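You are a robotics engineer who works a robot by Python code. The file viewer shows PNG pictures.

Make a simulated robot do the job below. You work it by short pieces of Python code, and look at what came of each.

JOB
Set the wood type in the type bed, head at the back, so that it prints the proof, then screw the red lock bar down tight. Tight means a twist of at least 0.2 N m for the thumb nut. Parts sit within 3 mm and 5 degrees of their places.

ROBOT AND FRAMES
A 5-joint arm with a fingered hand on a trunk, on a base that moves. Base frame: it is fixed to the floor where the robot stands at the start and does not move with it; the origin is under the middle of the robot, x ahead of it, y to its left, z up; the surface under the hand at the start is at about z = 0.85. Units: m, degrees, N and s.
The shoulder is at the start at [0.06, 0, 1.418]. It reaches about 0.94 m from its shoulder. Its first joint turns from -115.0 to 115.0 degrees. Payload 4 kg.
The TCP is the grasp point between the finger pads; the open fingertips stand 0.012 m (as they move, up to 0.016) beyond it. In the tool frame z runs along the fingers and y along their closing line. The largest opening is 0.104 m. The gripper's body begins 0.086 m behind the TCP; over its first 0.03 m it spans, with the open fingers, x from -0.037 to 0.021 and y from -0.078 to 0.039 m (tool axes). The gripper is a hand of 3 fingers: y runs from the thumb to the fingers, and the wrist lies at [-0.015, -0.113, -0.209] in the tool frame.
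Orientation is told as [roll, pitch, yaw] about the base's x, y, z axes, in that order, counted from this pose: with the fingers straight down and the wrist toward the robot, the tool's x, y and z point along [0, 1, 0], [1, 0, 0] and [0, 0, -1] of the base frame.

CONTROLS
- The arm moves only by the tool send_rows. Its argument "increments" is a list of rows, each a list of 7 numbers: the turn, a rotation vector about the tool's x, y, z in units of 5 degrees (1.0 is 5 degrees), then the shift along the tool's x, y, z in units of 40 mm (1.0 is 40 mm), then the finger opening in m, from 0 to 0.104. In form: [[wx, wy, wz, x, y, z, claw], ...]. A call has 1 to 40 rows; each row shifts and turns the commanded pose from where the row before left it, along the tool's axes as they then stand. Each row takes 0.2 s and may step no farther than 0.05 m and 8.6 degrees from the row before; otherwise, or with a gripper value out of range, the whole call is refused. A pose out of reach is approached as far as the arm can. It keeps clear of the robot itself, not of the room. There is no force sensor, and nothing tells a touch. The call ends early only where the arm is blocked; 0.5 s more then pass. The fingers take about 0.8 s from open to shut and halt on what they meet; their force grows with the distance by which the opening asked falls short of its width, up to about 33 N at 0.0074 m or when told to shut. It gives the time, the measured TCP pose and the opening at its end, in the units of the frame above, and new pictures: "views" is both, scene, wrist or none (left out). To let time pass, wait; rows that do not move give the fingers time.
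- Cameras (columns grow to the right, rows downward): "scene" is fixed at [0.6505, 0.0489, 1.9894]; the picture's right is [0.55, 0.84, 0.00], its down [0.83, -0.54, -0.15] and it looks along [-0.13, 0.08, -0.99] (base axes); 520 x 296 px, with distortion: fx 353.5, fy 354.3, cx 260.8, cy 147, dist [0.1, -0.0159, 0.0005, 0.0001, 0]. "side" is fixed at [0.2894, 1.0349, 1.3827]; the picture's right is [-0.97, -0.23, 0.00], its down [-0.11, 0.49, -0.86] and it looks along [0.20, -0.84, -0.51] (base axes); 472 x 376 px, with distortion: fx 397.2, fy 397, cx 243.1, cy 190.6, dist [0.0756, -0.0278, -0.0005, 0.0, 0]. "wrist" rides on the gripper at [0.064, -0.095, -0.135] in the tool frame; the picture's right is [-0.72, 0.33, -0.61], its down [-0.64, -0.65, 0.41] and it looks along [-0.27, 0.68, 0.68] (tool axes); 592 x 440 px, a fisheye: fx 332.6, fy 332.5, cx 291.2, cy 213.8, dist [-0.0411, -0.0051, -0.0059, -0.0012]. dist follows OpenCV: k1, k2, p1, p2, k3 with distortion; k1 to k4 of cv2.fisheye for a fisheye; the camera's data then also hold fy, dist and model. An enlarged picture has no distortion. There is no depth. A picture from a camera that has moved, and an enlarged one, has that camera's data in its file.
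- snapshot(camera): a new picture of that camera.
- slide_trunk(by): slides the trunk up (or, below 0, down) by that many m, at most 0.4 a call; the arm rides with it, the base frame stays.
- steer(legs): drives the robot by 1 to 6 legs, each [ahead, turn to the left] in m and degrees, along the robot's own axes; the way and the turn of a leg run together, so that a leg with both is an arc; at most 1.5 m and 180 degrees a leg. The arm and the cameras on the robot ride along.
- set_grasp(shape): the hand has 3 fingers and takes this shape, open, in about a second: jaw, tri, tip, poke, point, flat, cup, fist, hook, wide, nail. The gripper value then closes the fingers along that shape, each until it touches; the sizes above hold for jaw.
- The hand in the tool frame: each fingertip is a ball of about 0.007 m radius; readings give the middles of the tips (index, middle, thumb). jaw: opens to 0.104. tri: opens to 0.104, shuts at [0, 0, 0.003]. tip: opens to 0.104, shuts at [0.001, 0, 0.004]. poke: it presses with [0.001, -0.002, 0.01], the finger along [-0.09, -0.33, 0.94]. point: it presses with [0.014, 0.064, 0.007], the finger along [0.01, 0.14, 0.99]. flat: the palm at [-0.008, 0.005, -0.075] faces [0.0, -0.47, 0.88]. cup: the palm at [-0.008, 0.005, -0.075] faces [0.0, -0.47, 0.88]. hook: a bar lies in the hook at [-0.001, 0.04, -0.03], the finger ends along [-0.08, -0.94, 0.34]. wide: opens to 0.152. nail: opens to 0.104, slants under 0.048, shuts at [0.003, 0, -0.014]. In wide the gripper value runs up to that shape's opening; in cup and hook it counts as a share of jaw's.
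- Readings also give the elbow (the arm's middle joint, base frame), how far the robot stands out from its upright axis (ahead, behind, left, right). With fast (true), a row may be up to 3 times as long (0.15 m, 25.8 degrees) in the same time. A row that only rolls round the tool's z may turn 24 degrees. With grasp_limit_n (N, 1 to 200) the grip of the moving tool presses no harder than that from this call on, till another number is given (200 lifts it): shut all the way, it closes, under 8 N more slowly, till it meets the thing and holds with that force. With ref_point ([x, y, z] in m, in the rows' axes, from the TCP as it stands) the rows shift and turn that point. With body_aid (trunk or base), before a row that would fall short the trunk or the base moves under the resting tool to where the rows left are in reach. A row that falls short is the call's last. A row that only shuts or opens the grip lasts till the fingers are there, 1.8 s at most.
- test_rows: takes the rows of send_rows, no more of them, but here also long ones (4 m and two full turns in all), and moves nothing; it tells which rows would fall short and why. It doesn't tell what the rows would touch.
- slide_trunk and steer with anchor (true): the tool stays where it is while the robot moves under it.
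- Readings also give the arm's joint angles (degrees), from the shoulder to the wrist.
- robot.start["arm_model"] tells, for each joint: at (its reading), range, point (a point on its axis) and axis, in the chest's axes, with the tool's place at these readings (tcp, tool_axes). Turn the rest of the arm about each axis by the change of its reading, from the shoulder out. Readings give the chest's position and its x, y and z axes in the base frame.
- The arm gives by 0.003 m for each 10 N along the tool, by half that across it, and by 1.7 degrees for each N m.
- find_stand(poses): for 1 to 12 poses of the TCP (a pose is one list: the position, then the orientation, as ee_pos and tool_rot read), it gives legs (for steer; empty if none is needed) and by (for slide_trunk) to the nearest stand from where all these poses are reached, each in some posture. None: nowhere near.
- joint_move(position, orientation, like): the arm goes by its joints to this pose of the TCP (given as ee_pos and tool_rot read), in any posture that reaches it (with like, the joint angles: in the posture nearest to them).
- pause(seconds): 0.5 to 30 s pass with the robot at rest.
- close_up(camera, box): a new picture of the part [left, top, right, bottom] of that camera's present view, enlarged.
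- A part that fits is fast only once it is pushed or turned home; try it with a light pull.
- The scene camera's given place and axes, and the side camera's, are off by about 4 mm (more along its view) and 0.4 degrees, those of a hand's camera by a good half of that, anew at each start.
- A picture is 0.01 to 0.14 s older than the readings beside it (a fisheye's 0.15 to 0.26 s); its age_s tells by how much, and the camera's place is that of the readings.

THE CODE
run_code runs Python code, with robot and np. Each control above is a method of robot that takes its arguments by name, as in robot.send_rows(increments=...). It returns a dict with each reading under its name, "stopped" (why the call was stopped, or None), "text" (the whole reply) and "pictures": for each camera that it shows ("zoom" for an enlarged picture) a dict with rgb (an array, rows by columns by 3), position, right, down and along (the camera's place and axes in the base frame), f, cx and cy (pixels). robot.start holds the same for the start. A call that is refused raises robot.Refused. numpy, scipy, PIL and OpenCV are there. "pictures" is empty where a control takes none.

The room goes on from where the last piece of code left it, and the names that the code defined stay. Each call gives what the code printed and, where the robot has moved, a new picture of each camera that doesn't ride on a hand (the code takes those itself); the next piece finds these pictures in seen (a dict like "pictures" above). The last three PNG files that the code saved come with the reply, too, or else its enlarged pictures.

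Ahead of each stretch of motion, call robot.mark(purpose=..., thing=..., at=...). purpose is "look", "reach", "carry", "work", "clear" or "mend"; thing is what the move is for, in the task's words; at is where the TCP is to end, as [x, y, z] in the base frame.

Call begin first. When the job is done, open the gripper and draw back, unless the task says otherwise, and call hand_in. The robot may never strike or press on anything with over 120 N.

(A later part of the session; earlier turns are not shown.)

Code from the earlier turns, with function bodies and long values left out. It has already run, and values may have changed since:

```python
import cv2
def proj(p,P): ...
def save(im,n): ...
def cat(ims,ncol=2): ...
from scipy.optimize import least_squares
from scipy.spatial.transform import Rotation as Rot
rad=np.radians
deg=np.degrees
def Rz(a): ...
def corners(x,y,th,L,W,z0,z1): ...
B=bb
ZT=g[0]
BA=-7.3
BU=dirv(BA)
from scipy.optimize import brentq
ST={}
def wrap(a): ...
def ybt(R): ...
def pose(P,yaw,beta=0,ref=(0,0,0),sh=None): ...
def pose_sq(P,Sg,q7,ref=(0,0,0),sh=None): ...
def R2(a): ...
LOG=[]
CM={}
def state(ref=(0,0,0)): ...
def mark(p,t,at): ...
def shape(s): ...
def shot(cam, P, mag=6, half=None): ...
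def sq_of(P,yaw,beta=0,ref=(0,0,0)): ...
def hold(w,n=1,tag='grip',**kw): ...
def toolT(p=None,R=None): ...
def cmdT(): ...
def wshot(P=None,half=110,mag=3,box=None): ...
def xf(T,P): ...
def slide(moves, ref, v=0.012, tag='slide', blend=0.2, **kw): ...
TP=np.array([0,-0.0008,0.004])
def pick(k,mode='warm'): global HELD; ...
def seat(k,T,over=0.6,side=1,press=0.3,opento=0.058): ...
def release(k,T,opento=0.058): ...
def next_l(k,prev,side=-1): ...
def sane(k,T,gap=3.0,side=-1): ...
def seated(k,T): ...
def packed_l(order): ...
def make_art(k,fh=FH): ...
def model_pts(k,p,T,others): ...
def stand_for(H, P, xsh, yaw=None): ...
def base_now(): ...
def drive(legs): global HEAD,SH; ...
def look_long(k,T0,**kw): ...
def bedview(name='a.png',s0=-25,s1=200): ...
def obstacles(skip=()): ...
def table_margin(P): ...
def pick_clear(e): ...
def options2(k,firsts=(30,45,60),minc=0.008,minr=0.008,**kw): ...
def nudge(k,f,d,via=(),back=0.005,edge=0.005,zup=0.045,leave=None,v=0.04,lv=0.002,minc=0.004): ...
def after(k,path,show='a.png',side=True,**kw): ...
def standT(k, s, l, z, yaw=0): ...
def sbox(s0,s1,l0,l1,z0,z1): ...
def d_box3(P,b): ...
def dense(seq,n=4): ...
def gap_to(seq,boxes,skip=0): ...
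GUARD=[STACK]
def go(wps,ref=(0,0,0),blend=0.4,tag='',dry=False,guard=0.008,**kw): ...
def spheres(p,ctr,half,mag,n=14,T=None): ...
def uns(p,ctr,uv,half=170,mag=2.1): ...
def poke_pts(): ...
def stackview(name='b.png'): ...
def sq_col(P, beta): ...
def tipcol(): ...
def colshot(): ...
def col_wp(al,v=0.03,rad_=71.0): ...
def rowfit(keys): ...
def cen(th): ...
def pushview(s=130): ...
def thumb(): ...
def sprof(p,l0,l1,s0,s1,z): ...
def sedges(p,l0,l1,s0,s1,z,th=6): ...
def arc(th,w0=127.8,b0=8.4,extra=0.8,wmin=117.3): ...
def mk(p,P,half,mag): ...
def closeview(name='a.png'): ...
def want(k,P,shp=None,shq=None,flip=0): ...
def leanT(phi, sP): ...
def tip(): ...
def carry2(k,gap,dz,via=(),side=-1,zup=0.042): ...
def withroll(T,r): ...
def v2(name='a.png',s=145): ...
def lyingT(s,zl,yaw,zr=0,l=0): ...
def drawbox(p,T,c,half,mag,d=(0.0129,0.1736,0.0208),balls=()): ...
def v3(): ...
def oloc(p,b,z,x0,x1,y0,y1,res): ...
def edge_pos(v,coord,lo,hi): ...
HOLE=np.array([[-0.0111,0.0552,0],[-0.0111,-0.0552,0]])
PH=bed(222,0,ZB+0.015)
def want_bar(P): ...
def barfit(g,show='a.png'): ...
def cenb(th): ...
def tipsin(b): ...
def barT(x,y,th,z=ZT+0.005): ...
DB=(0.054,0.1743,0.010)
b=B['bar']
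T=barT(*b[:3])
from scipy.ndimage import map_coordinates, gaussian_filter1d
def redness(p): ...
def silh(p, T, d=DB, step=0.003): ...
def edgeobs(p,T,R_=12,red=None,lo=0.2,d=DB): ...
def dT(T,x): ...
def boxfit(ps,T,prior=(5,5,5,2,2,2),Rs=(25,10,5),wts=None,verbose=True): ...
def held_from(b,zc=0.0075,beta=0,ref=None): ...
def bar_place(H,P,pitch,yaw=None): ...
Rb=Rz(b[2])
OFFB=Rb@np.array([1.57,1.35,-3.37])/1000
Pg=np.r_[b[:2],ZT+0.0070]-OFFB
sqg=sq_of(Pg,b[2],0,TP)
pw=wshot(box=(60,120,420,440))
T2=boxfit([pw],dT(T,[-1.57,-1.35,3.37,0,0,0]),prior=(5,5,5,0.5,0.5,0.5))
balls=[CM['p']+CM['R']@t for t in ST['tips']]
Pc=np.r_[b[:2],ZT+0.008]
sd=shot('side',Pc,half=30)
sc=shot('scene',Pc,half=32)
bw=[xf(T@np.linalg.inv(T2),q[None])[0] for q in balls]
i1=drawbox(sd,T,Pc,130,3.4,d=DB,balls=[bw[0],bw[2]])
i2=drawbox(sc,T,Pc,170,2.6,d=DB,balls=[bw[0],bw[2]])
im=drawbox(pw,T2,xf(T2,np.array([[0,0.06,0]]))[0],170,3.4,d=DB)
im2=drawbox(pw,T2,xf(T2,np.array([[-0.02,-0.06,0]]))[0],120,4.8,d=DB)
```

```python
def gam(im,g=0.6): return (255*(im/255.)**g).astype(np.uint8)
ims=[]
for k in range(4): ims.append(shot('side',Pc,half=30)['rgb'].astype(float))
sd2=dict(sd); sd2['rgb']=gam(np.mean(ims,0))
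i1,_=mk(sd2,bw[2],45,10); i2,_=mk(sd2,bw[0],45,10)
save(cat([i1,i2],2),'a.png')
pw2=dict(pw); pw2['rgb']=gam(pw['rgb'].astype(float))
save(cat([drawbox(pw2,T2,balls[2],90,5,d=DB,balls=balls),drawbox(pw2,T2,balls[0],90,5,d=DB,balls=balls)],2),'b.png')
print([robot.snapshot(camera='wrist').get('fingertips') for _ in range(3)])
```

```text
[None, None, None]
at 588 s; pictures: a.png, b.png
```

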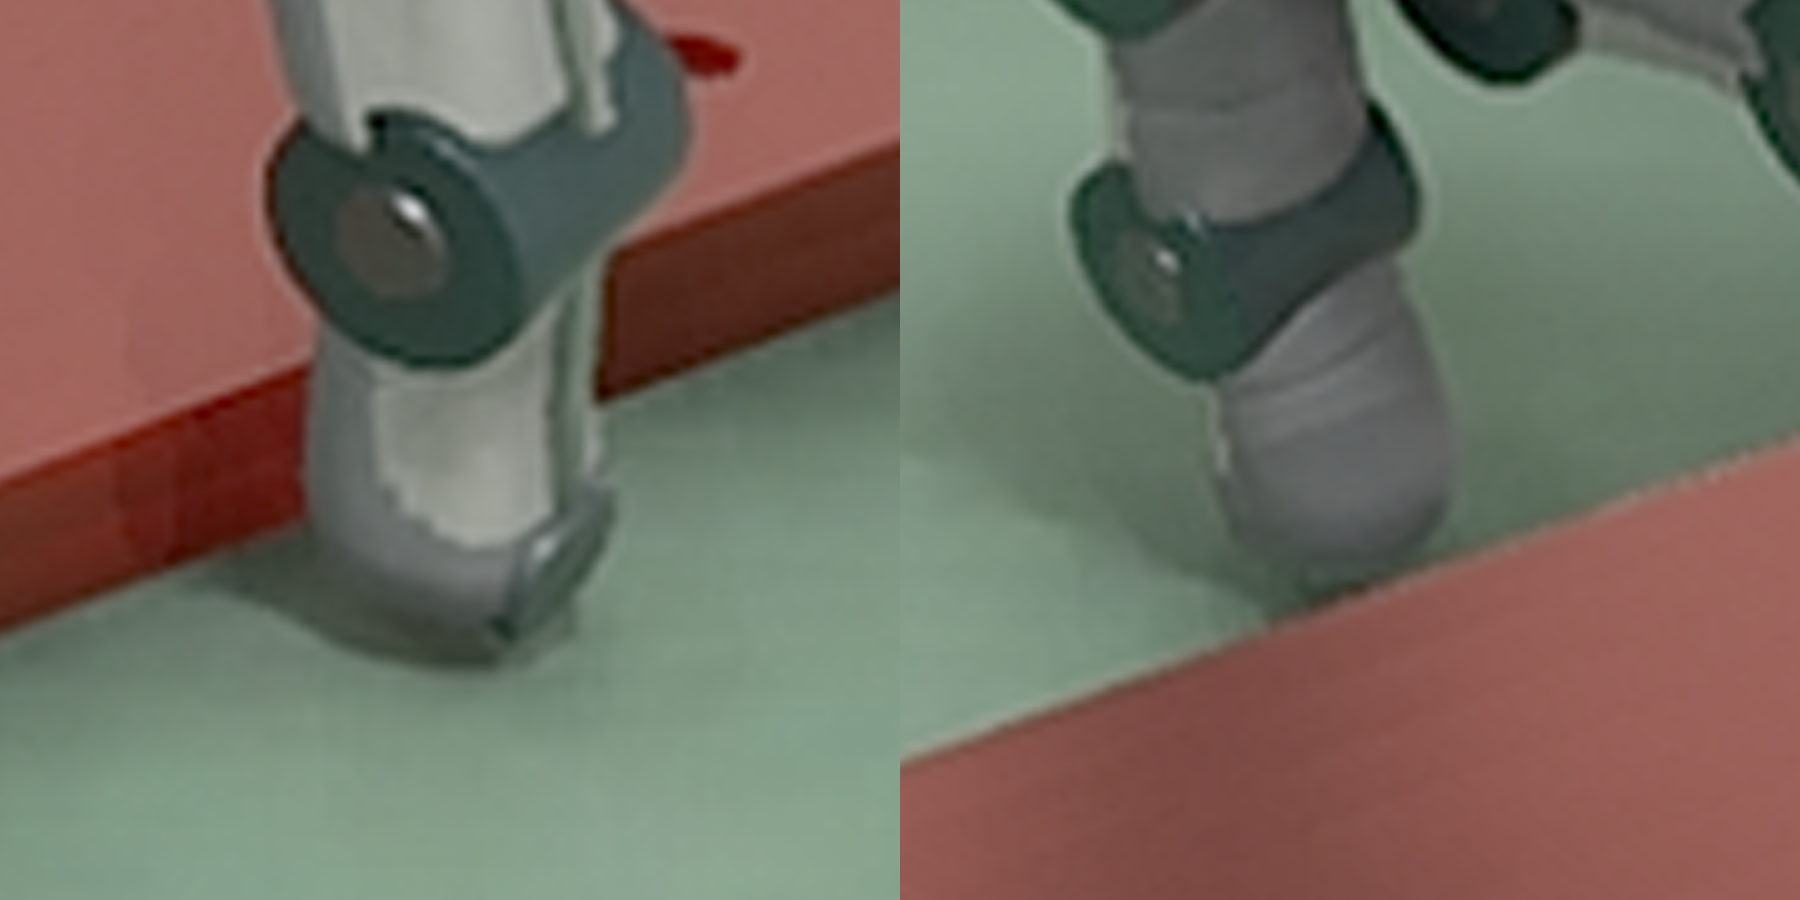

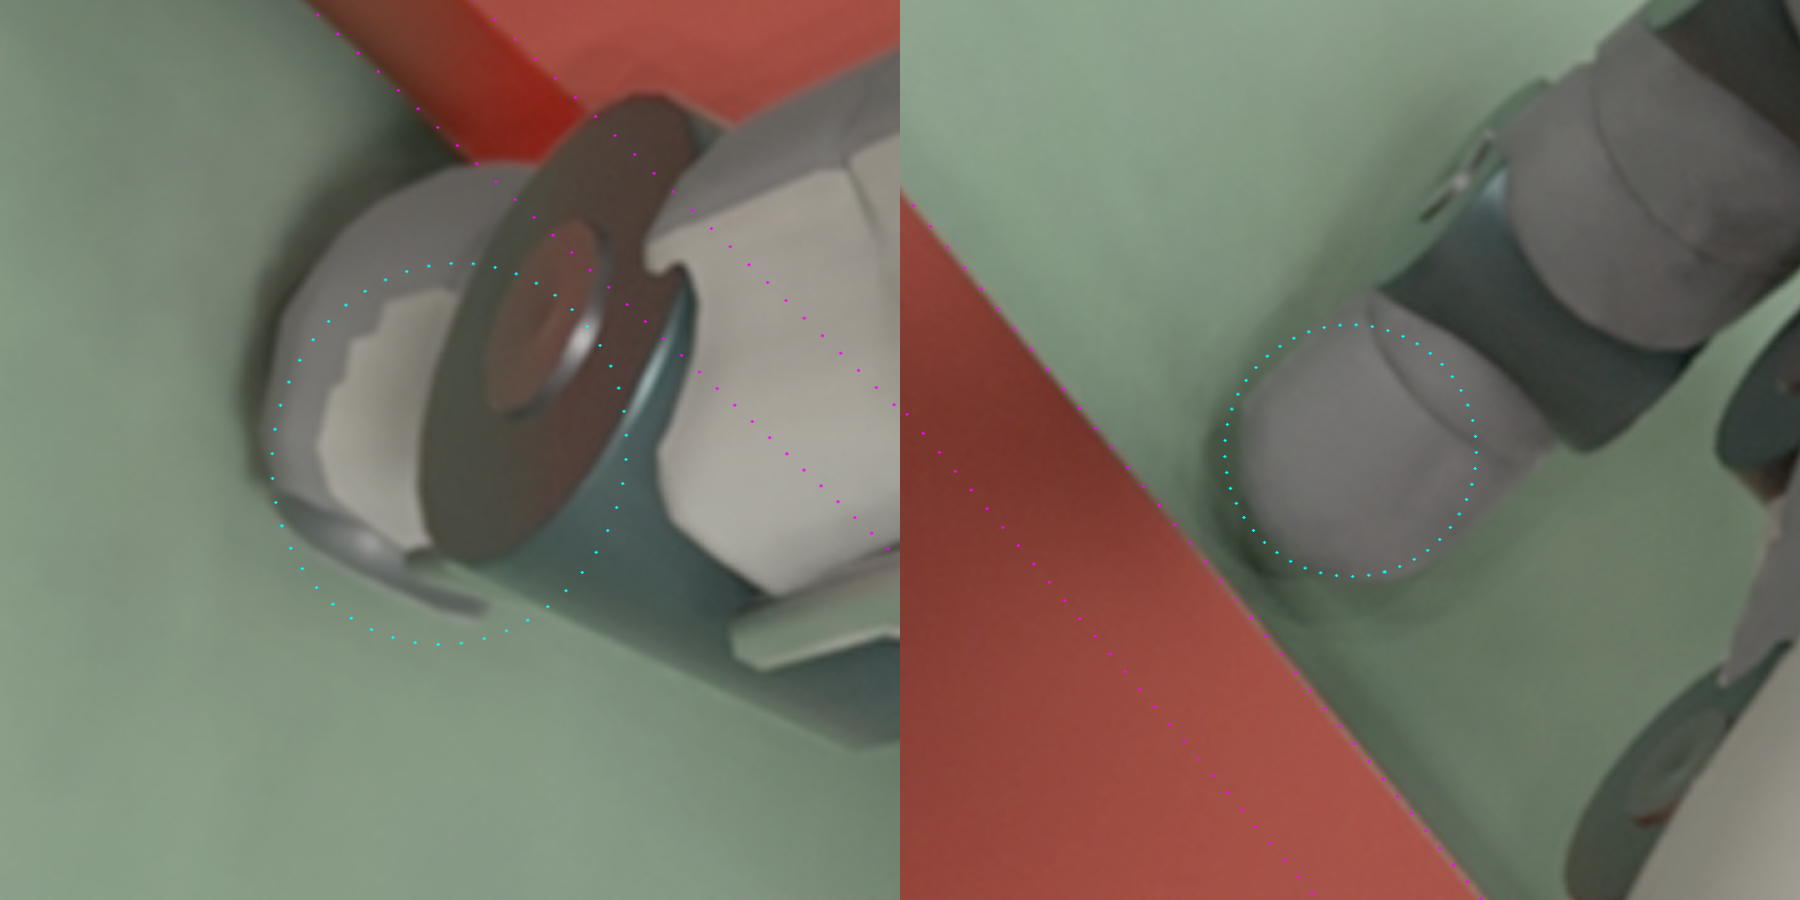

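```python
Pg2=Pg+[0,0,-0.001]; mark('reach','red lock bar',Pg2)
go([(Pg2,sq_of(Pg2,b[2],1.5,TP),0.072,0.02)],ref=TP,blend=0.2,tag='dip')
hold(0.0,4,grasp_limit_n=22)
print(ST['tips'],tipsin(b))
pw=wshot(box=(60,120,420,440)); T2=boxfit([pw],T,prior=(5,5,5,1,1,1))
balls=[CM['p']+CM['R']@t for t in ST['tips']]
print('tips in the bar frame (z over table):',[(xf(np.linalg.inv(T2),q[None])[0]*1000+[0,0,5]).round(1) for q in balls])
sd=shot('side',Pc,half=30); sd['rgb']=gam(sd['rgb'].astype(float),0.7)
save(cat([drawbox(pw,T2,np.r_[b[:2],ZT+0.005],400,1.15,d=DB,balls=balls),drawbox(sd,T,Pc,135,3.4,d=DB)],2),'a.png')
```

```text
dip t 588.9 tcp [ 0.3587 -0.2258  0.8636] err mm [ 4.5 -1.1 -1.2] deg [0.29 0.03 0.22] w 0.0698 
grip t 591.7 tcp [ 0.3578 -0.2259  0.8637] err mm [ 3.6 -1.2 -1.1] deg [0.29 0.03 0.22] w 0.0445 
[[-0.0012  0.0287  0.0039]
 [-0.0091 -0.0046 -0.0573]
 [ 0.0001 -0.0336  0.0029]] [[31.5, -1.2, 7.7], [-0.0, 4.6, 70.1], [-30.8, 0.1, 10.3]]
fit dx [-2.12 -1.72  0.99 -0.22  0.25 -0.48] n [113] res px 0.07
tips in the bar frame (z over table): [array([30. , -0.5,  8.1]), array([-2. ,  5. , 70.2]), array([-32.2,   0.4,  10.2])]
at 592 s; pictures: scene, side, a.png
```

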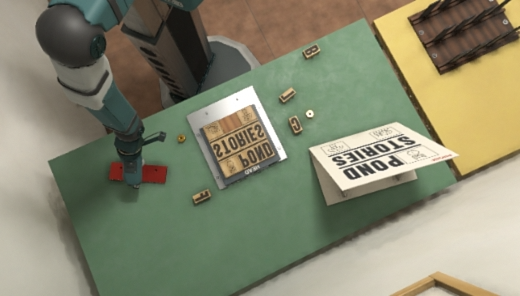

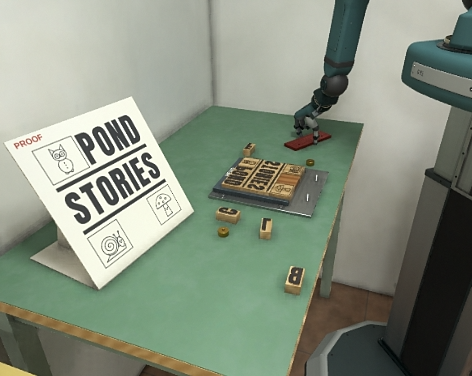

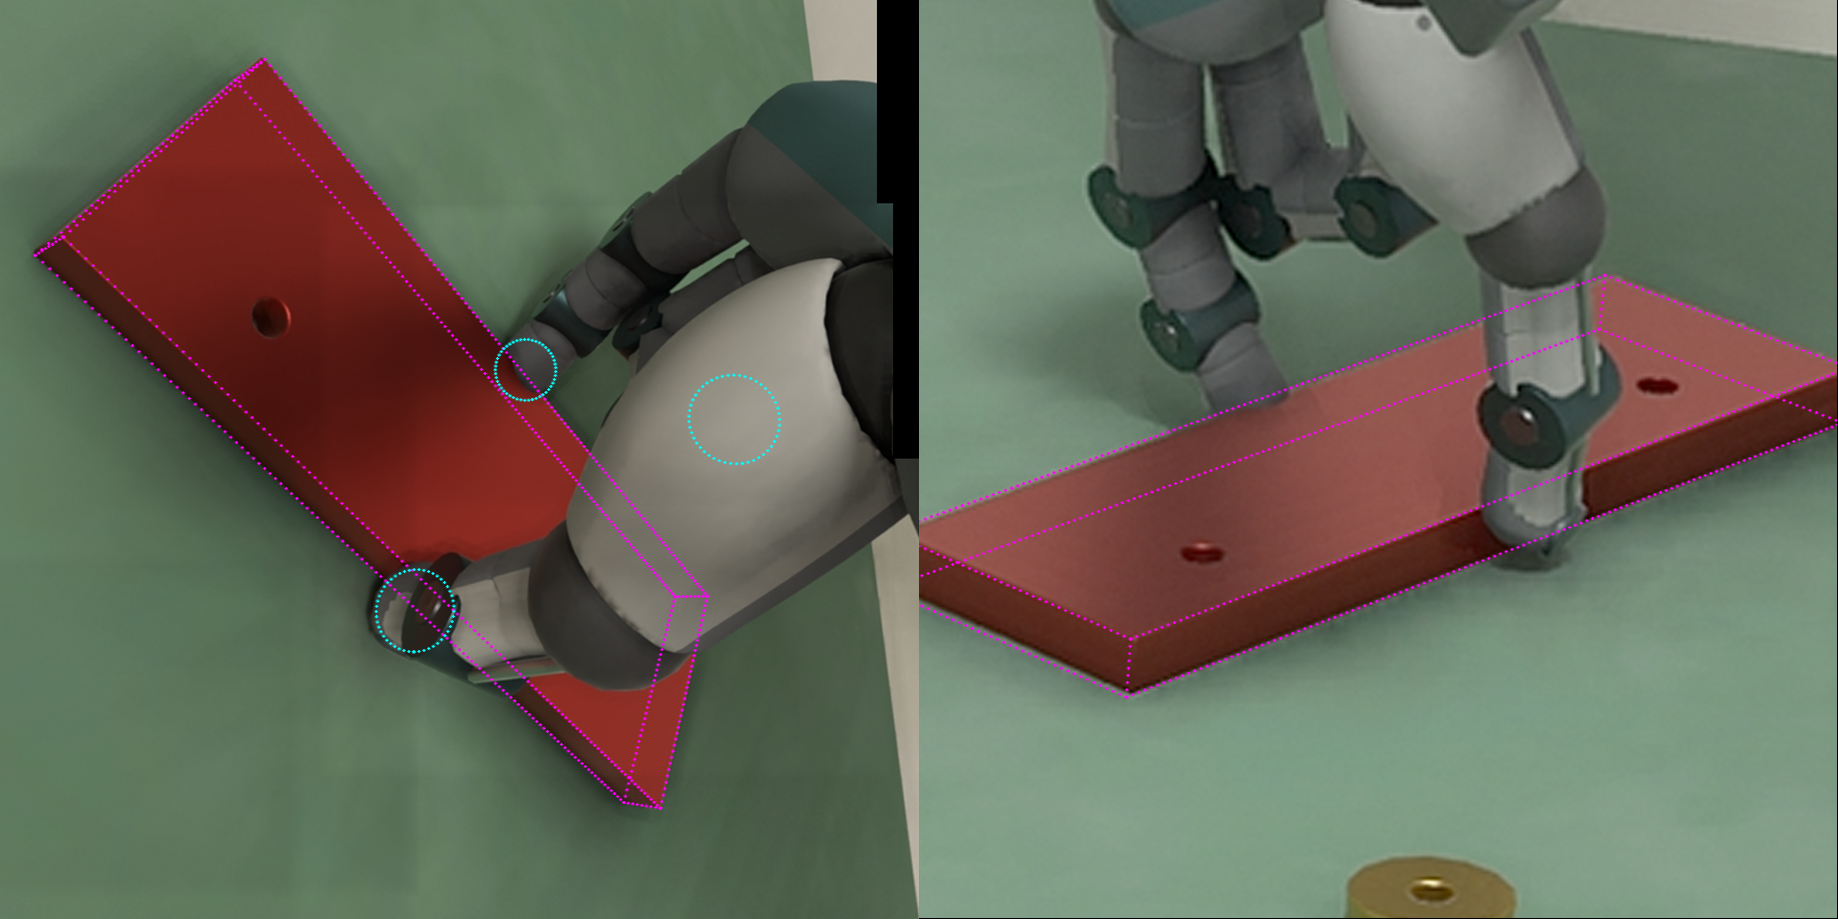

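```python
H0=np.linalg.inv(cmdT())@T2
mark('carry','red lock bar',PH+[0,0,0.01])
slide([(0,0,14)],TP,v=0.02,tag='lift',blend=0.4)
print(ST['tips'])
pw=wshot(box=(60,120,420,440)); T2=boxfit([pw],cmdT()@H0,prior=(5,5,5,4,4,4)); H1=np.linalg.inv(cmdT())@T2
sd=shot('side',T2[:3,3],half=32); sd['rgb']=gam(sd['rgb'].astype(float),0.7)
save(cat([drawbox(pw,T2,T2[:3,3],400,1.15,d=DB),drawbox(sd,T2,T2[:3,3],160,2.87,d=DB)],2),'a.png')
```

```text
lift t 593.4 tcp [ 0.3578 -0.2257  0.8769] err mm [ 3.6 -1.  -1.9] deg [0.29 0.03 0.22] w 0.0157 
[[ 0.0007  0.0127  0.003 ]
 [-0.0092 -0.0042 -0.0486]
 [ 0.0006 -0.015   0.0018]]
fit dx [-0.16  3.12 -0.17 -0.08  0.14  5.85] n [13] res px 0.07
at 594 s; pictures: scene, side, a.png
```

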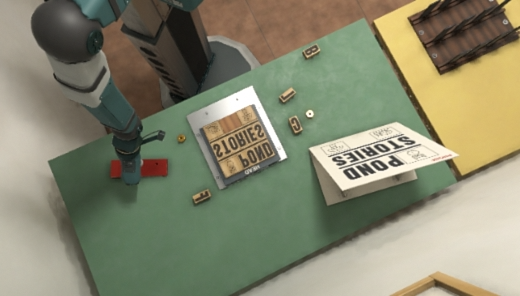

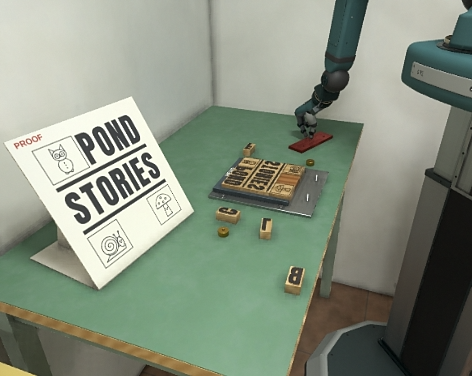

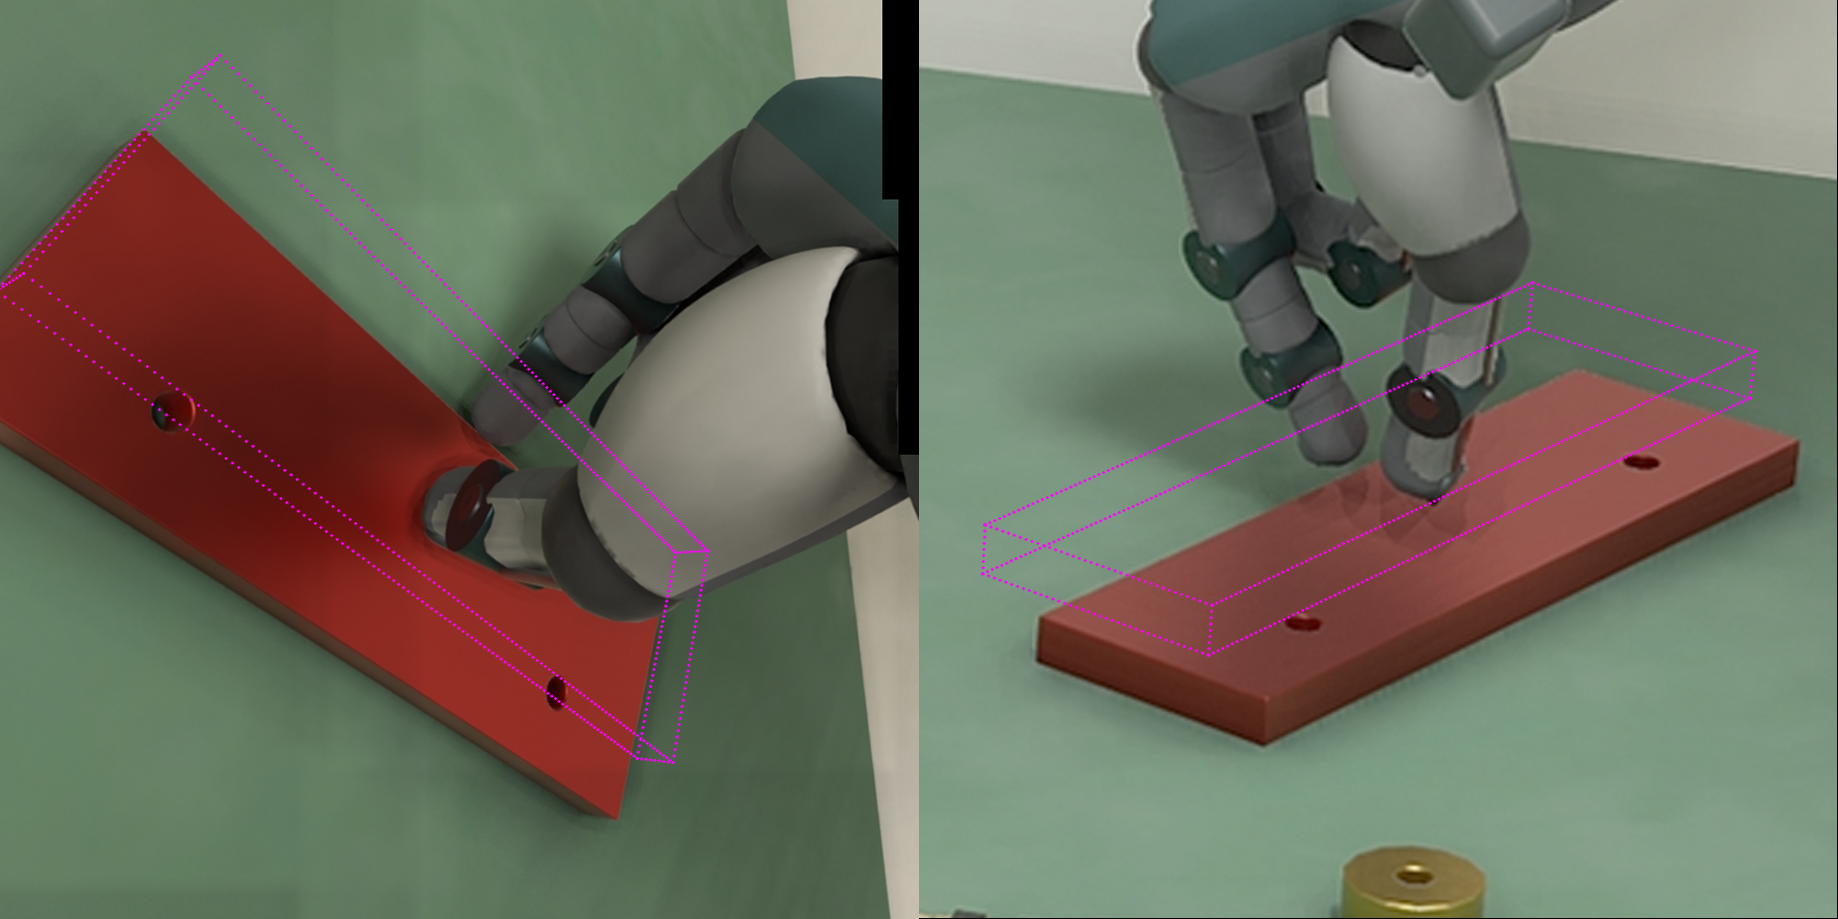

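```python
g=B['bar'].copy(); g[:2]+=R2(g[2])@np.array([-0.022,0.0]); g[2]+=2
try:
    g=barfit(g,'a.png'); g=barfit(g,'a.png')
except Exception as e: print(e)
print(g, ST['tips'], ST['w'], tipsin(g), want_bar(g))
pw=wshot(box=(30,120,420,440)); T=barT(*g[:3]); T2=boxfit([pw],T,prior=(5,5,5,1,1,1))
balls=[CM['p']+CM['R']@t for t in ST['tips']]
print('tips in the bar frame (z over table):',[(xf(np.linalg.inv(T2),q[None])[0]*1000+[0,0,5]).round(1) for q in balls])
save(drawbox(pw,T2,np.r_[g[:2],ZT+0.005],480,1.1,d=DB,balls=balls),'b.png')
print('dist of corners from the near table edge', (corners(*g)[:,:2]@BU[:2]-0.227).round(3))
for L in LOG[-12:]: print(L['tag'],L['t'],L['w'],np.round(L['tips'],4).tolist())
```

```text
bar [  0.3435  -0.2159 -31.7147] n 78 res 0.12 [ 0.09 -0.04  0.   -0.11]
bar [  0.3436  -0.2159 -31.7123] n 78 res 0.11 [ 0.1  -0.12 -0.01 -0.1 ]
[  0.34358492  -0.21588309 -31.7122546    0.054        0.1743
   0.85158898   0.86158898] [[ 0.0007  0.0127  0.003 ]
 [-0.0092 -0.0042 -0.0486]
 [ 0.0006 -0.015   0.0018]] 0.0157 [[29.8, -2.1, 21.9], [14.7, 1.2, 74.8], [2.3, 0.7, 23.9]] -41.30774331610485
fit dx [-0.86 -1.3   1.79 -0.44  0.2  -0.23] n [73] res px 0.18
tips in the bar frame (z over table): [array([27.1, -1.9, 22.1]), array([11.6,  1.2, 75. ]), array([-0.5,  0.9, 24. ])]
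dist of corners from the near table edge [0.202 0.131 0.082 0.153 0.202 0.131 0.082 0.153]
over bar 578.8 0.0904 [[-0.0005, 0.0517, 0.0043], [-0.0089, -0.0038, -0.0467], [0.0, -0.0527, 0.0034]]
jaw 579.7 0.0935 [[0.0063, 0.058, 0.003], [-0.0105, 0.0507, 0.0045], [-0.0004, -0.0596, 0.0024]]
at bar 581.5 0.0686 [[0.0062, 0.0408, 0.0039], [-0.011, 0.041, 0.0035], [0.0, -0.0412, 0.0032]]
down 582.6 0.0685 [[0.0062, 0.0408, 0.0039], [-0.011, 0.041, 0.0035], [0.0, -0.0412, 0.0032]]
grip bar 583.3 0.0598 [[0.0062, 0.038, 0.0042], [-0.0111, 0.0331, 0.0042], [-0.0005, -0.0392, 0.0032]]
lift 584.4 0.0523 [[0.0059, 0.0242, 0.0038], [-0.0103, 0.0312, 0.0039], [-0.0006, -0.0406, 0.0029]]
open 586.1 0.0698 [[0.0061, 0.0406, 0.0036], [-0.0103, 0.0418, 0.0035], [-0.0002, -0.0449, 0.0027]]
tip 587.0 0.1027 [[0.0002, 0.0579, 0.0026], [-0.0095, -0.0038, -0.046], [0.0, -0.0593, 0.0029]]
down 588.2 0.0703 [[0.0006, 0.042, 0.0048], [-0.0093, -0.0045, -0.0472], [0.0005, -0.043, 0.0023]]
dip 588.9 0.0698 [[0.0006, 0.042, 0.0048], [-0.0093, -0.0045, -0.0472], [-0.0003, -0.0435, 0.0032]]
grip 591.7 0.0445 [[-0.0012, 0.0287, 0.0039], [-0.0091, -0.0046, -0.0573], [0.0001, -0.0336, 0.0029]]
lift 593.4 0.0157 [[0.0007, 0.0127, 0.003], [-0.0092, -0.0042, -0.0486], [0.0006, -0.015, 0.0018]]
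at 594 s; pictures: a.png, b.png
```

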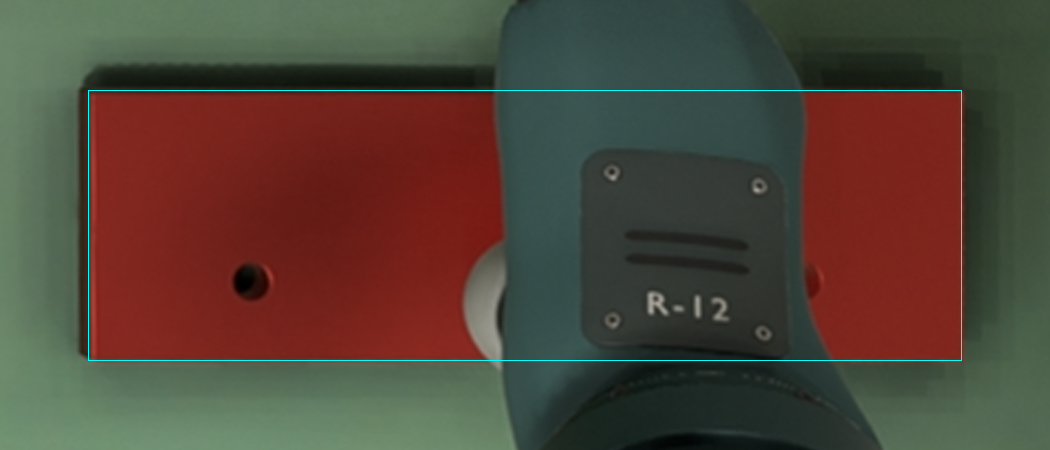

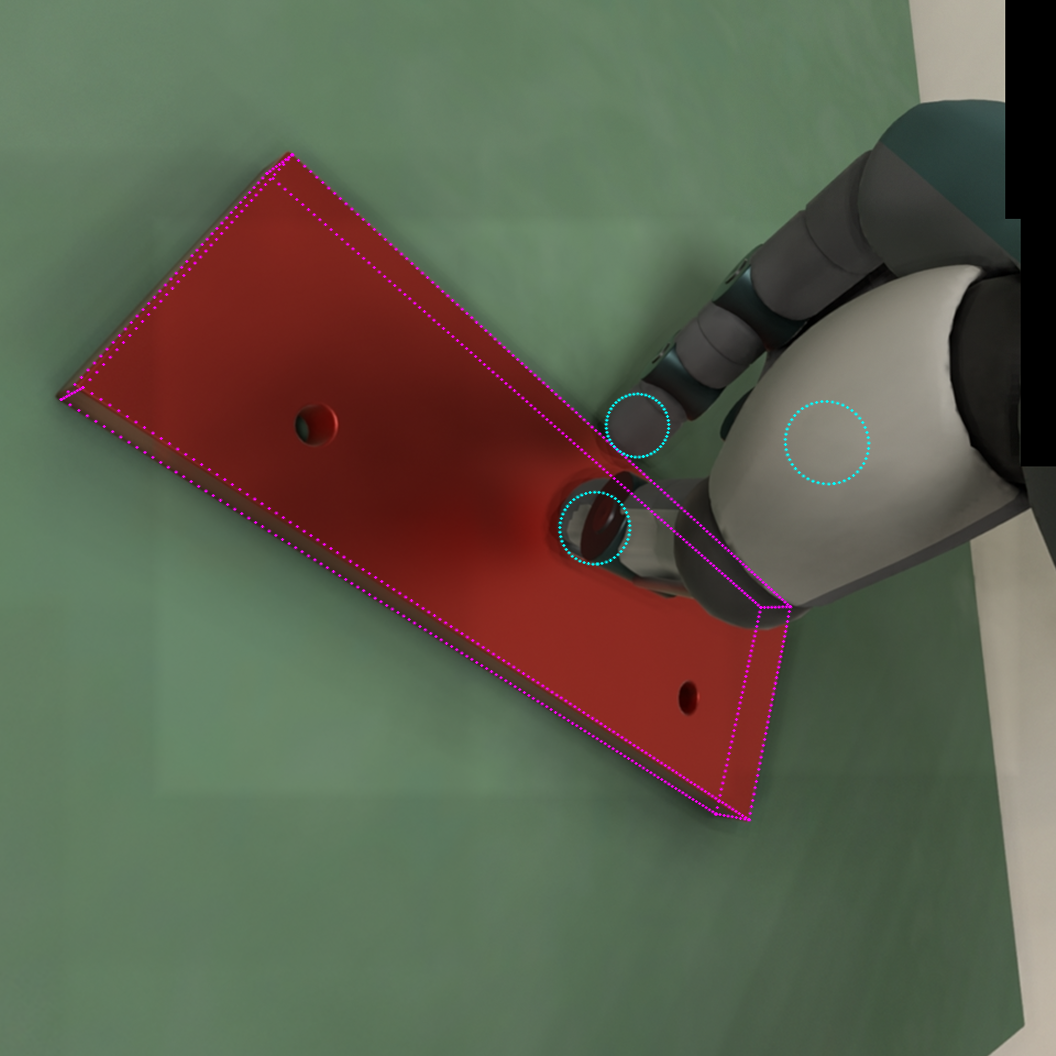

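```python
B['bar']=g; b=g
for L in LOG:
    if any(k in L['tag'] for k in('grip','lift','pinch','carry')):
        t=np.array(L['tips']); zz=[(L['p']+L['R']@q)[2]-ZT for q in t]
        print(L['tag'][:16].ljust(16),L['t'],'w',L['w'],'gap',round((t[0,1]-t[2,1])*1000,1),'ix',(t[0]*1000).round(1),'th',(t[2]*1000).round(1),'z',np.round(np.array(zz)[[0,2]]*1000,1))
print({k:np.round(np.array(v)[3:5]*1000,1).tolist() for k,v in B.items()})
print(robot.start['text'][:3000])
```

```text
grip             52.7 w 0.0459 gap 62.5 ix [ 0.1 29.3  4.1] th [ -0.5 -33.2   3.6] z [13.7 14.2]
lift             54.2 w 0.0456 gap 62.5 ix [ 0.1 29.3  4.1] th [ -0.5 -33.2   3.6] z [48.  48.5]
grip N           65.2 w 0.0463 gap 61.7 ix [ 2.  29.3  4.2] th [  0.8 -32.4   3.2] z [13.2 13.7]
carry N          68.7 w 0.0463 gap 61.7 ix [ 2.  29.3  4.2] th [  0.8 -32.4   3.2] z [23.1 23.9]
grip O1          75.8 w 0.0459 gap 61.1 ix [ 0.  29.3  4.7] th [ -0.2 -31.8   3.2] z [13.  14.3]
carry O1         79.2 w 0.0462 gap 61.1 ix [ 0.  29.3  4.7] th [ -0.2 -31.8   3.2] z [21.  22.7]
grip P           86.6 w 0.0466 gap 62.6 ix [ 0.  29.6  3.9] th [ -0.3 -33.    2.7] z [12.2 13.2]
carry P          91.1 w 0.0461 gap 62.6 ix [ 0.  29.6  3.9] th [ -0.3 -33.    2.7] z [21.2 22.2]
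grip owl         96.9 w 0.0458 gap 62.0 ix [-0.5 29.9  4.3] th [  0.  -32.1   3.1] z [12.7 13.9]
carry owl        99.8 w 0.0461 gap 61.7 ix [ 0.2 28.4  3.7] th [ -0.2 -33.3   3.6] z [38.3 38.3]
grip rule1       108.3 w 0.0107 gap 22.8 ix [ 1.  10.6  4.2] th [ -0.4 -12.2   3.6] z [14.1 14.9]
lift             109.9 w 0.0089 gap 22.5 ix [ 1.  10.6  4.2] th [ -0.6 -11.9   2.1] z [72.6 74.9]
grip S1          232.6 w 0.0456 gap 61.9 ix [-0.4 29.5  3.9] th [ -0.4 -32.4   3.3] z [12.9 13.8]
carry S1         236.1 w 0.0464 gap 61.9 ix [-0.4 29.5  3.9] th [ -0.4 -32.4   3.3] z [22.3 22.8]
grip E           243.7 w 0.0455 gap 62.2 ix [-0.2 28.9  4.5] th [ -0.3 -33.3   3.2] z [10.3 11.5]
carry E          247.9 w 0.045 gap 62.2 ix [-0.2 28.9  4.5] th [ -0.3 -33.3   3.2] z [21.7 23.2]
grip I           255.9 w 0.0463 gap 61.9 ix [ 0.2 30.1  3.7] th [ -0.1 -31.8   2.9] z [14.1 15.1]
carry I          260.5 w 0.0463 gap 61.0 ix [-0.3 28.7  5. ] th [  1.  -32.3   2.6] z [21.1 23.5]
grip R           266.6 w 0.0472 gap 63.1 ix [-0.2 30.2  4.4] th [  0.  -32.9   3.7] z [11.1 11.9]
carry R          269.5 w 0.0452 gap 61.7 ix [-0.2 30.2  4.4] th [  0.2 -31.5   3.2] z [20.4 21.7]
grip O2          276.9 w 0.0481 gap 63.0 ix [ 0.2 31.   3.9] th [ -0.6 -32.    3.3] z [14.5 15.1]
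carry O2         281.2 w 0.046 gap 62.4 ix [ 0.  30.4  4.5] th [ -0.6 -32.    3.3] z [20.9 22.2]
grip T           288.8 w 0.0459 gap 61.5 ix [-0.4 29.8  4.1] th [ -0.3 -31.7   2.8] z [13.3 14.3]
carry T          292.8 w 0.0456 gap 61.5 ix [-0.4 29.8  4.1] th [ -0.3 -31.7   2.8] z [21.5 22.9]
grip S2          300.0 w 0.0476 gap 63.3 ix [-0.6 30.   3.8] th [  0.5 -33.3   2.6] z [11.1 12.1]
carry S2         303.5 w 0.046 gap 61.9 ix [ 0.4 28.6  3.6] th [  0.5 -33.3   2.6] z [35. 36.]
grip rule2       328.8 w 0.0103 gap 23.6 ix [ 2.5 10.5  4. ] th [  0.1 -13.1   3.3] z [13.2 14.1]
carry rule2      333.8 w 0.0088 gap 23.2 ix [ 0.9 10.1  3.6] th [  0.1 -13.1   3.3] z [40.8 41. ]
lift             381.3 w 0.0946 gap 102.4 ix [-0.6 46.8  6.2] th [ -0.8 -55.6   2.7] z [52.4 21.4]
lift             387.3 w 0.0935 gap 100.0 ix [-0.6 46.8  6.2] th [ -0.6 -53.2   2.7] z [64.2 34. ]
grip mush        438.8 w 0.0461 gap 60.5 ix [ 0.1 29.   4.3] th [  0.8 -31.5   2.6] z [12.3 13.9]
lift             439.9 w 0.0461 gap 60.5 ix [ 0.1 29.   4.3] th [  0.8 -31.5   2.6] z [21.4 23. ]
carry mush       443.1 w 0.0456 gap 60.5 ix [ 0.1 29.   4.3] th [  0.8 -31.5   2.6] z [34.  35.7]
grip blank       451.8 w 0.0474 gap 62.5 ix [ 0.5 29.6  3.2] th [ -0.4 -32.9   2.6] z [13.  13.7]
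carry blank      456.3 w 0.046 gap 62.5 ix [ 0.5 29.6  3.2] th [ -0.4 -32.9   2.6] z [20.4 21.1]
grip snail       463.8 w 0.0465 gap 62.7 ix [-0.1 28.6  3.6] th [  0.4 -34.1   2.2] z [ 9.  10.2]
carry snail      467.4 w 0.0449 gap 60.4 ix [-0.1 28.6  3.6] th [  0.6 -31.8   3.9] z [34.1 33.8]
lift             547.8 w 0.0794 gap 93.9 ix [ 0.1 48.   3.3] th [  0.4 -45.9   3.4] z [24.5 42.3]
lift             549.4 w 0.0749 gap 89.3 ix [-0.1 44.4  4.4] th [  0.4 -44.9   3.5] z [34.  52.4]
grip bar         583.3 w 0.0598 gap 77.2 ix [ 6.2 38.   4.2] th [ -0.5 -39.2   3.2] z [5.9 6.9]
lift             584.4 w 0.0523 gap 64.8 ix [ 5.9 24.2  3.8] th [ -0.6 -40.6   2.9] z [17.  17.8]
grip             591.7 w 0.0445 gap 62.3 ix [-1.2 28.7  3.9] th [  0.1 -33.6   2.9] z [ 7.7 10.3]
lift             593.4 w 0.0157 gap 27.7 ix [ 0.7 12.7  3. ] th [  0.6 -15.    1.8] z [21.9 23.9]
{'S1': [52.0, 27.1], 'D': [52.0, 27.8], 'owl': [52.0, 63.5], 'snail': [52.0, 56.7], 'O1': [52.0, 27.5], 'N': [52.0, 27.9], 'F': [52.0, 23.2], 'R': [52.0, 27.5], 'E': [52.0, 23.7], 'S2': [52.0, 27.2], 'rule1': [13.0, 173.8], 'I': [52.0, 13.9], 'O2': [52.0, 27.1], 'mush': [52.0, 56.2], 'rule2': [12.9, 173.6], 'blank': [51.8, 60.7], 'P': [52.0, 27.3], 'T': [52.0, 25.2], 'B': [52.0, 27.6], 'L': [52.0, 23.6], 'C': [52.0, 27.4], 'bar': [54.0, 174.3]}
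time_s: 0.0
ee_pos: [0.2781, 0.1846, 0.9555]
tool_rot: [3.4, -28.1, 33.7]
width: 0.1036
shape: jaw
fingertips: [[0.0061, 0.0578, 0.0029], [-0.0108, 0.0594, 0.0041], [-0.0003, -0.0593, 0.0017]]
joint angles: [-36.8, 96.6, 0.0, 133.4, 0.0, -115.2, 3.4]
elbow: [0.3262, 0.1985, 1.3421]
trunk travel left (down, up): [-0.931, 0.059]
robot x, y, heading: [0.0021, -0.0039, 0.2]
stands out: [0.411, 0.286, 0.326, 0.326]
chest position: [-0.0005, 0.0009, 1.4178]
chest axes: [[1.0, 0.0, 0.0], [0.0, 1.0, -0.0002], [0.0, 0.0002, 1.0]]
at 594 s; pictures: none, as the robot has not moved
```

```python
def barlook(T,name='a.png',pr=(5,5,5,1.5,1.5,1.5),half=32):
    pw=wshot(box=(40,110,420,440)); T2=boxfit([pw],T,prior=pr); balls=[CM['p']+CM['R']@t for t in ST['tips']]
    print('tips in bar frame (z over its bottom):',[(xf(np.linalg.inv(T2),balls[i][None])[0]*1000+[0,0,5]).round(1) for i in(0,2)],'w',ST['w'],'gap',round((ST['tips'][0][1]-ST['tips'][2][1])*1000,1))
    sd=shot('side',T2[:3,3],half=half); sd['rgb']=gam(sd['rgb'].astype(float),0.7)
    save(cat([drawbox(pw,T2,T2[:3,3],400,1.15,d=DB,balls=[balls[0],balls[2]]),mk(sd,T2[:3,3],100,4.6)[0]],2),name); return T2,pw
Rb=Rz(b[2]); Pg=np.r_[b[:2],ZT+0.0092]-Rb@np.array([1.2,1.0,0])/1000; sqg=sq_of(Pg,b[2],0.4,TP); print(ybt(pose_sq(Pg,*sqg,TP)[1]))
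mark('mend','red lock bar',Pg)
P0=state(TP)[:3]
go([(np.r_[Pg[:2],P0[2]],sqg,0.072,0.016),(Pg,sqg,0.072,0.025)],ref=TP,tag='straddle',grasp_limit_n=4)
T2,pw=barlook(barT(*b[:3]))
```

```text
(np.float64(-31.71224537164995), np.float64(0.40001048560118063), np.float64(-18.26055304617675))
straddle t 596.1 tcp [ 0.3464 -0.2173  0.8617] err mm [ 3.  -1.8 -2.9] deg [ 0.36 -0.1  -0.09] w 0.0694 
fit dx [-1.25 -1.13  1.32 -0.38 -0.15  0.04] n [106] res px 0.01
tips in bar frame (z over its bottom): [array([44. , -0.1,  7. ]), array([-43. ,   0.2,   9.4])] w 0.0694 gap 87.1
at 596 s; pictures: scene, side, a.png
```

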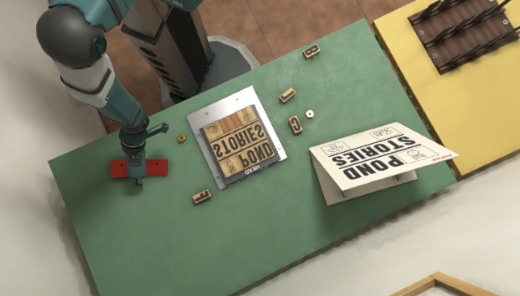

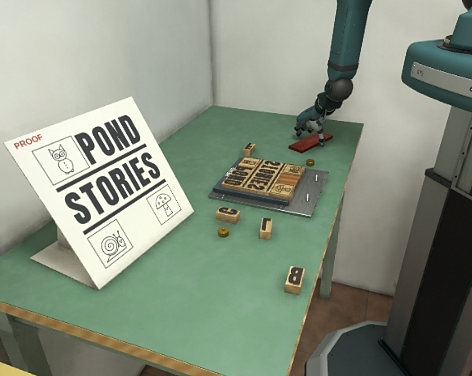

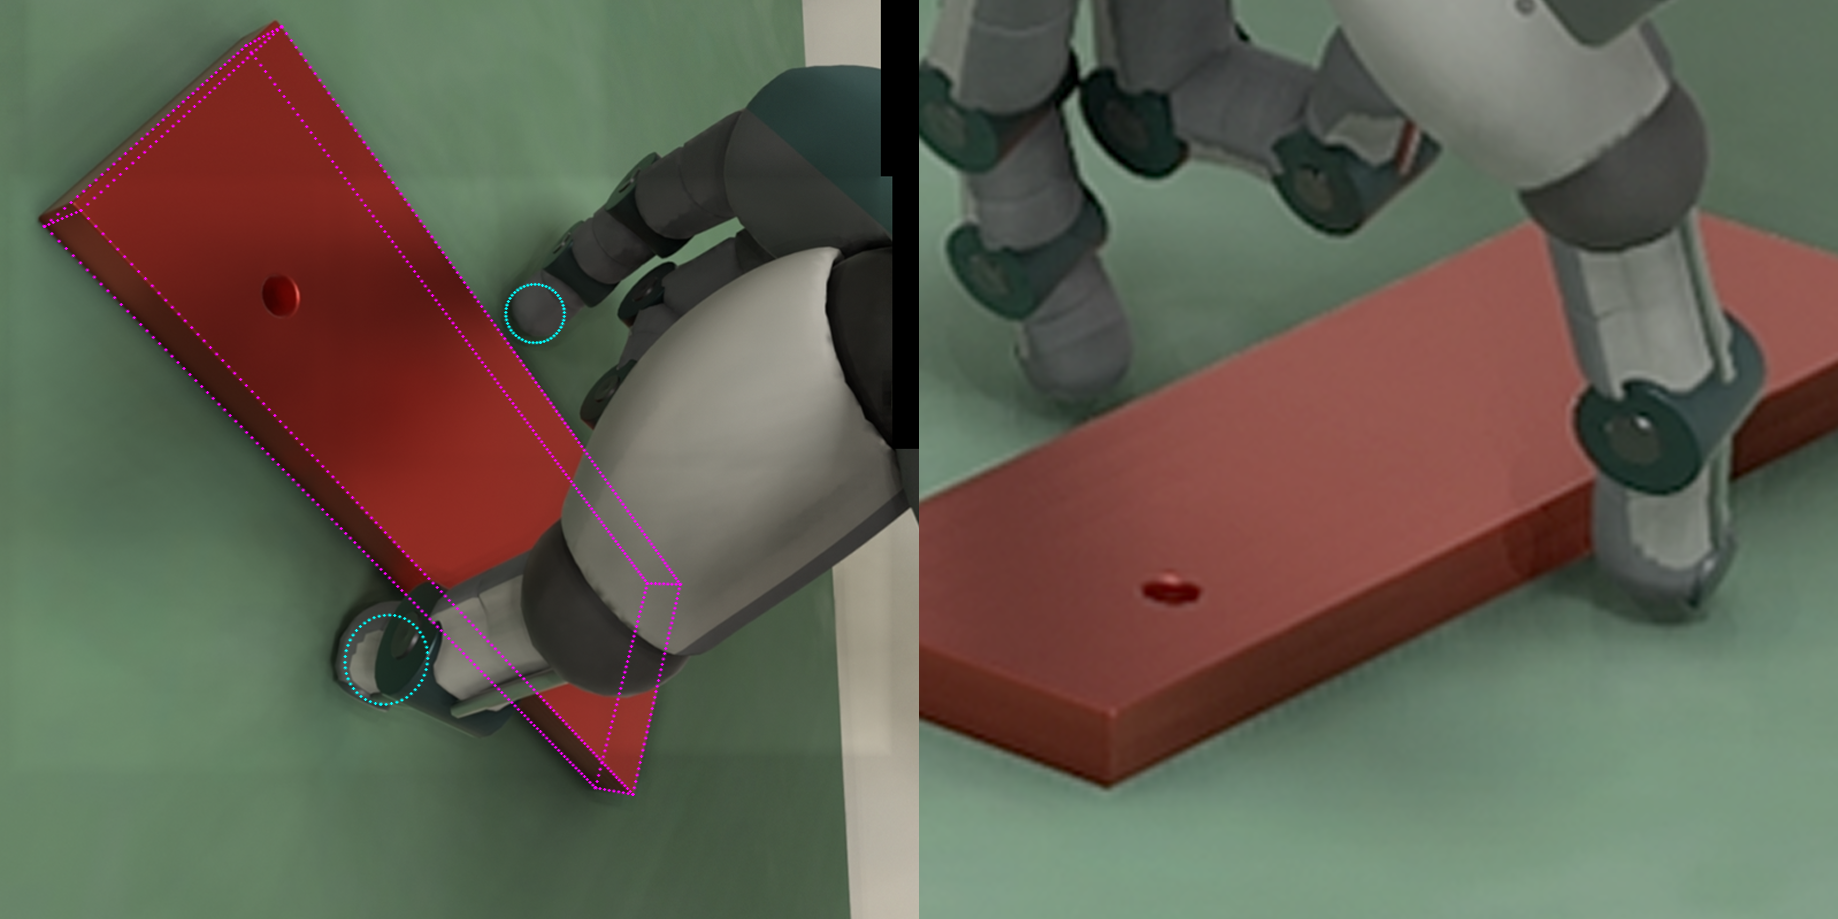

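```python
hold(0.0,2,grasp_limit_n=4); print(ST['tips'])
T2,pw=barlook(barT(*b[:3]))
```

```text
grip t 597.4 tcp [ 0.3476 -0.2174  0.8618] err mm [ 4.2 -1.9 -2.8] deg [ 0.31 -0.19 -0.19] w 0.0534 
[[-0.0002  0.0311  0.0042]
 [-0.0096 -0.0035 -0.0465]
 [ 0.0003 -0.0377  0.0026]]
fit dx [-1.63 -1.87  0.97 -0.4  -0.    0.  ] n [106] res px 0.04
tips in bar frame (z over its bottom): [array([32.3,  0.6,  7.9]), array([-36.5,   1.6,   9.7])] w 0.0534 gap 68.8
at 598 s; pictures: scene, side, a.png
```

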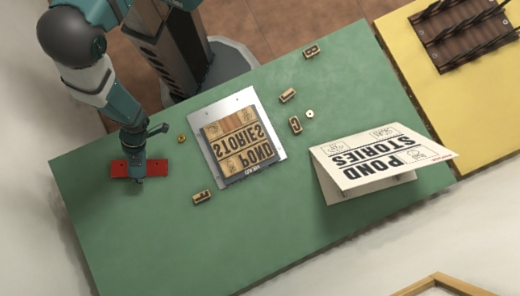

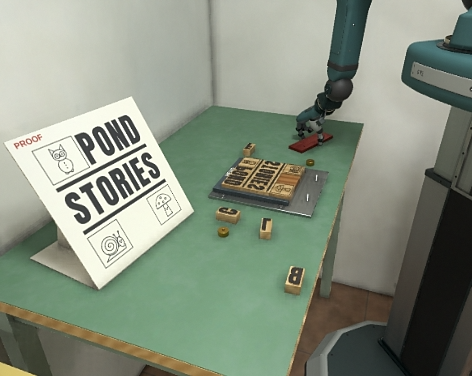

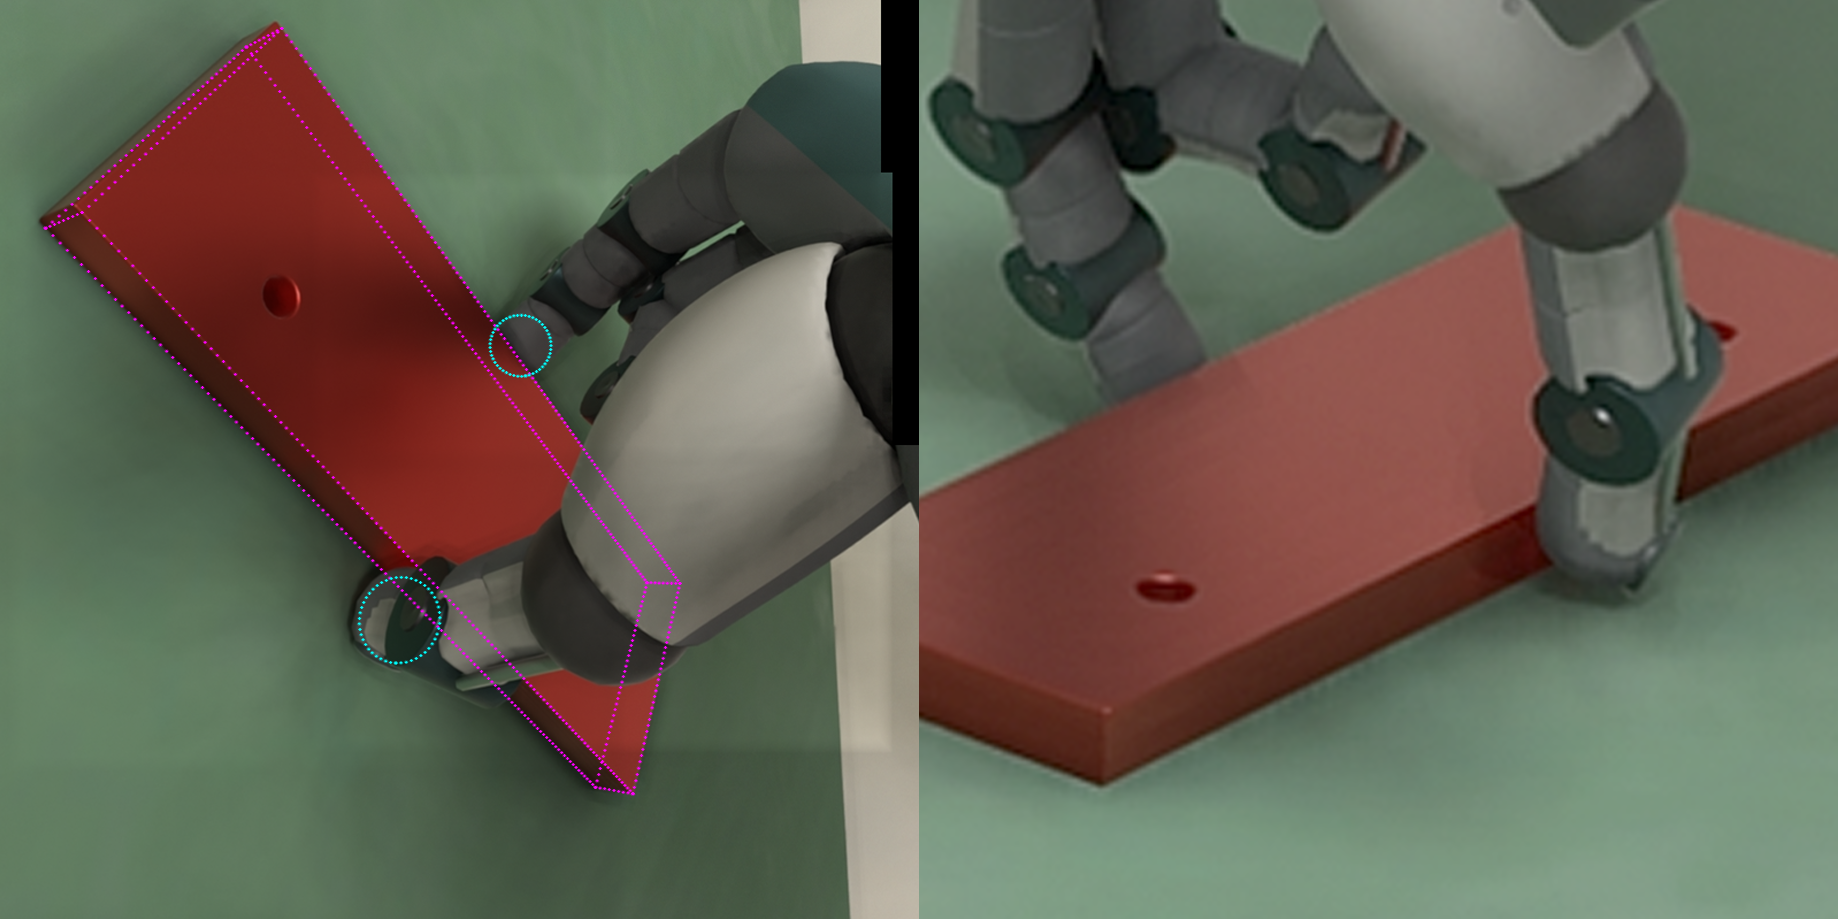

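```python
def want_bar(P,pitch=5): return brentq(lambda th: bar_place(held_from(np.r_[P[:2],th],beta=0.4),PH,pitch)[2],-70,-20)
wb=want_bar(b); print(wb)
P1=Pg+[0,0,-0.0008]; mark('work','red lock bar',P1)
go([(P1,sq_of(P1,wb-1.0,0.4,TP),0.0,0.008)],ref=TP,tag='swing',grasp_limit_n=7); print(ST['tips'])
g=b.copy(); g[2]=(wb+b[2])/2
g=barfit(g,'b.png'); g=barfit(g,'b.png')
T2,pw=barlook(barT(*g[:3]))
```

```text
-42.09811222201009
swing t 599.1 tcp [ 0.3468 -0.215   0.8616] err mm [ 3.7  1.2 -2.3] deg [0.05 0.09 0.4 ] w 0.0477 
[[ 0.0005  0.0296  0.0046]
 [-0.0088 -0.0037 -0.0574]
 [ 0.001  -0.0361  0.0026]]
bar [  0.3442  -0.214  -41.9922] n 79 res 0.12 [ 0.09 -0.11  0.02 -0.11]
bar [  0.3441  -0.214  -41.9986] n 79 res 0.11 [ 0.1  -0.09 -0.01 -0.1 ]
fit dx [-1.34 -2.51  1.09 -0.2   0.58 -0.17] n [114] res px 0.06
tips in bar frame (z over its bottom): [array([31.6, -0.5,  6.7]), array([-34.1,   1.3,   8.4])] w 0.0477 gap 65.7
at 599 s; pictures: scene, side, b.png, a.png
```

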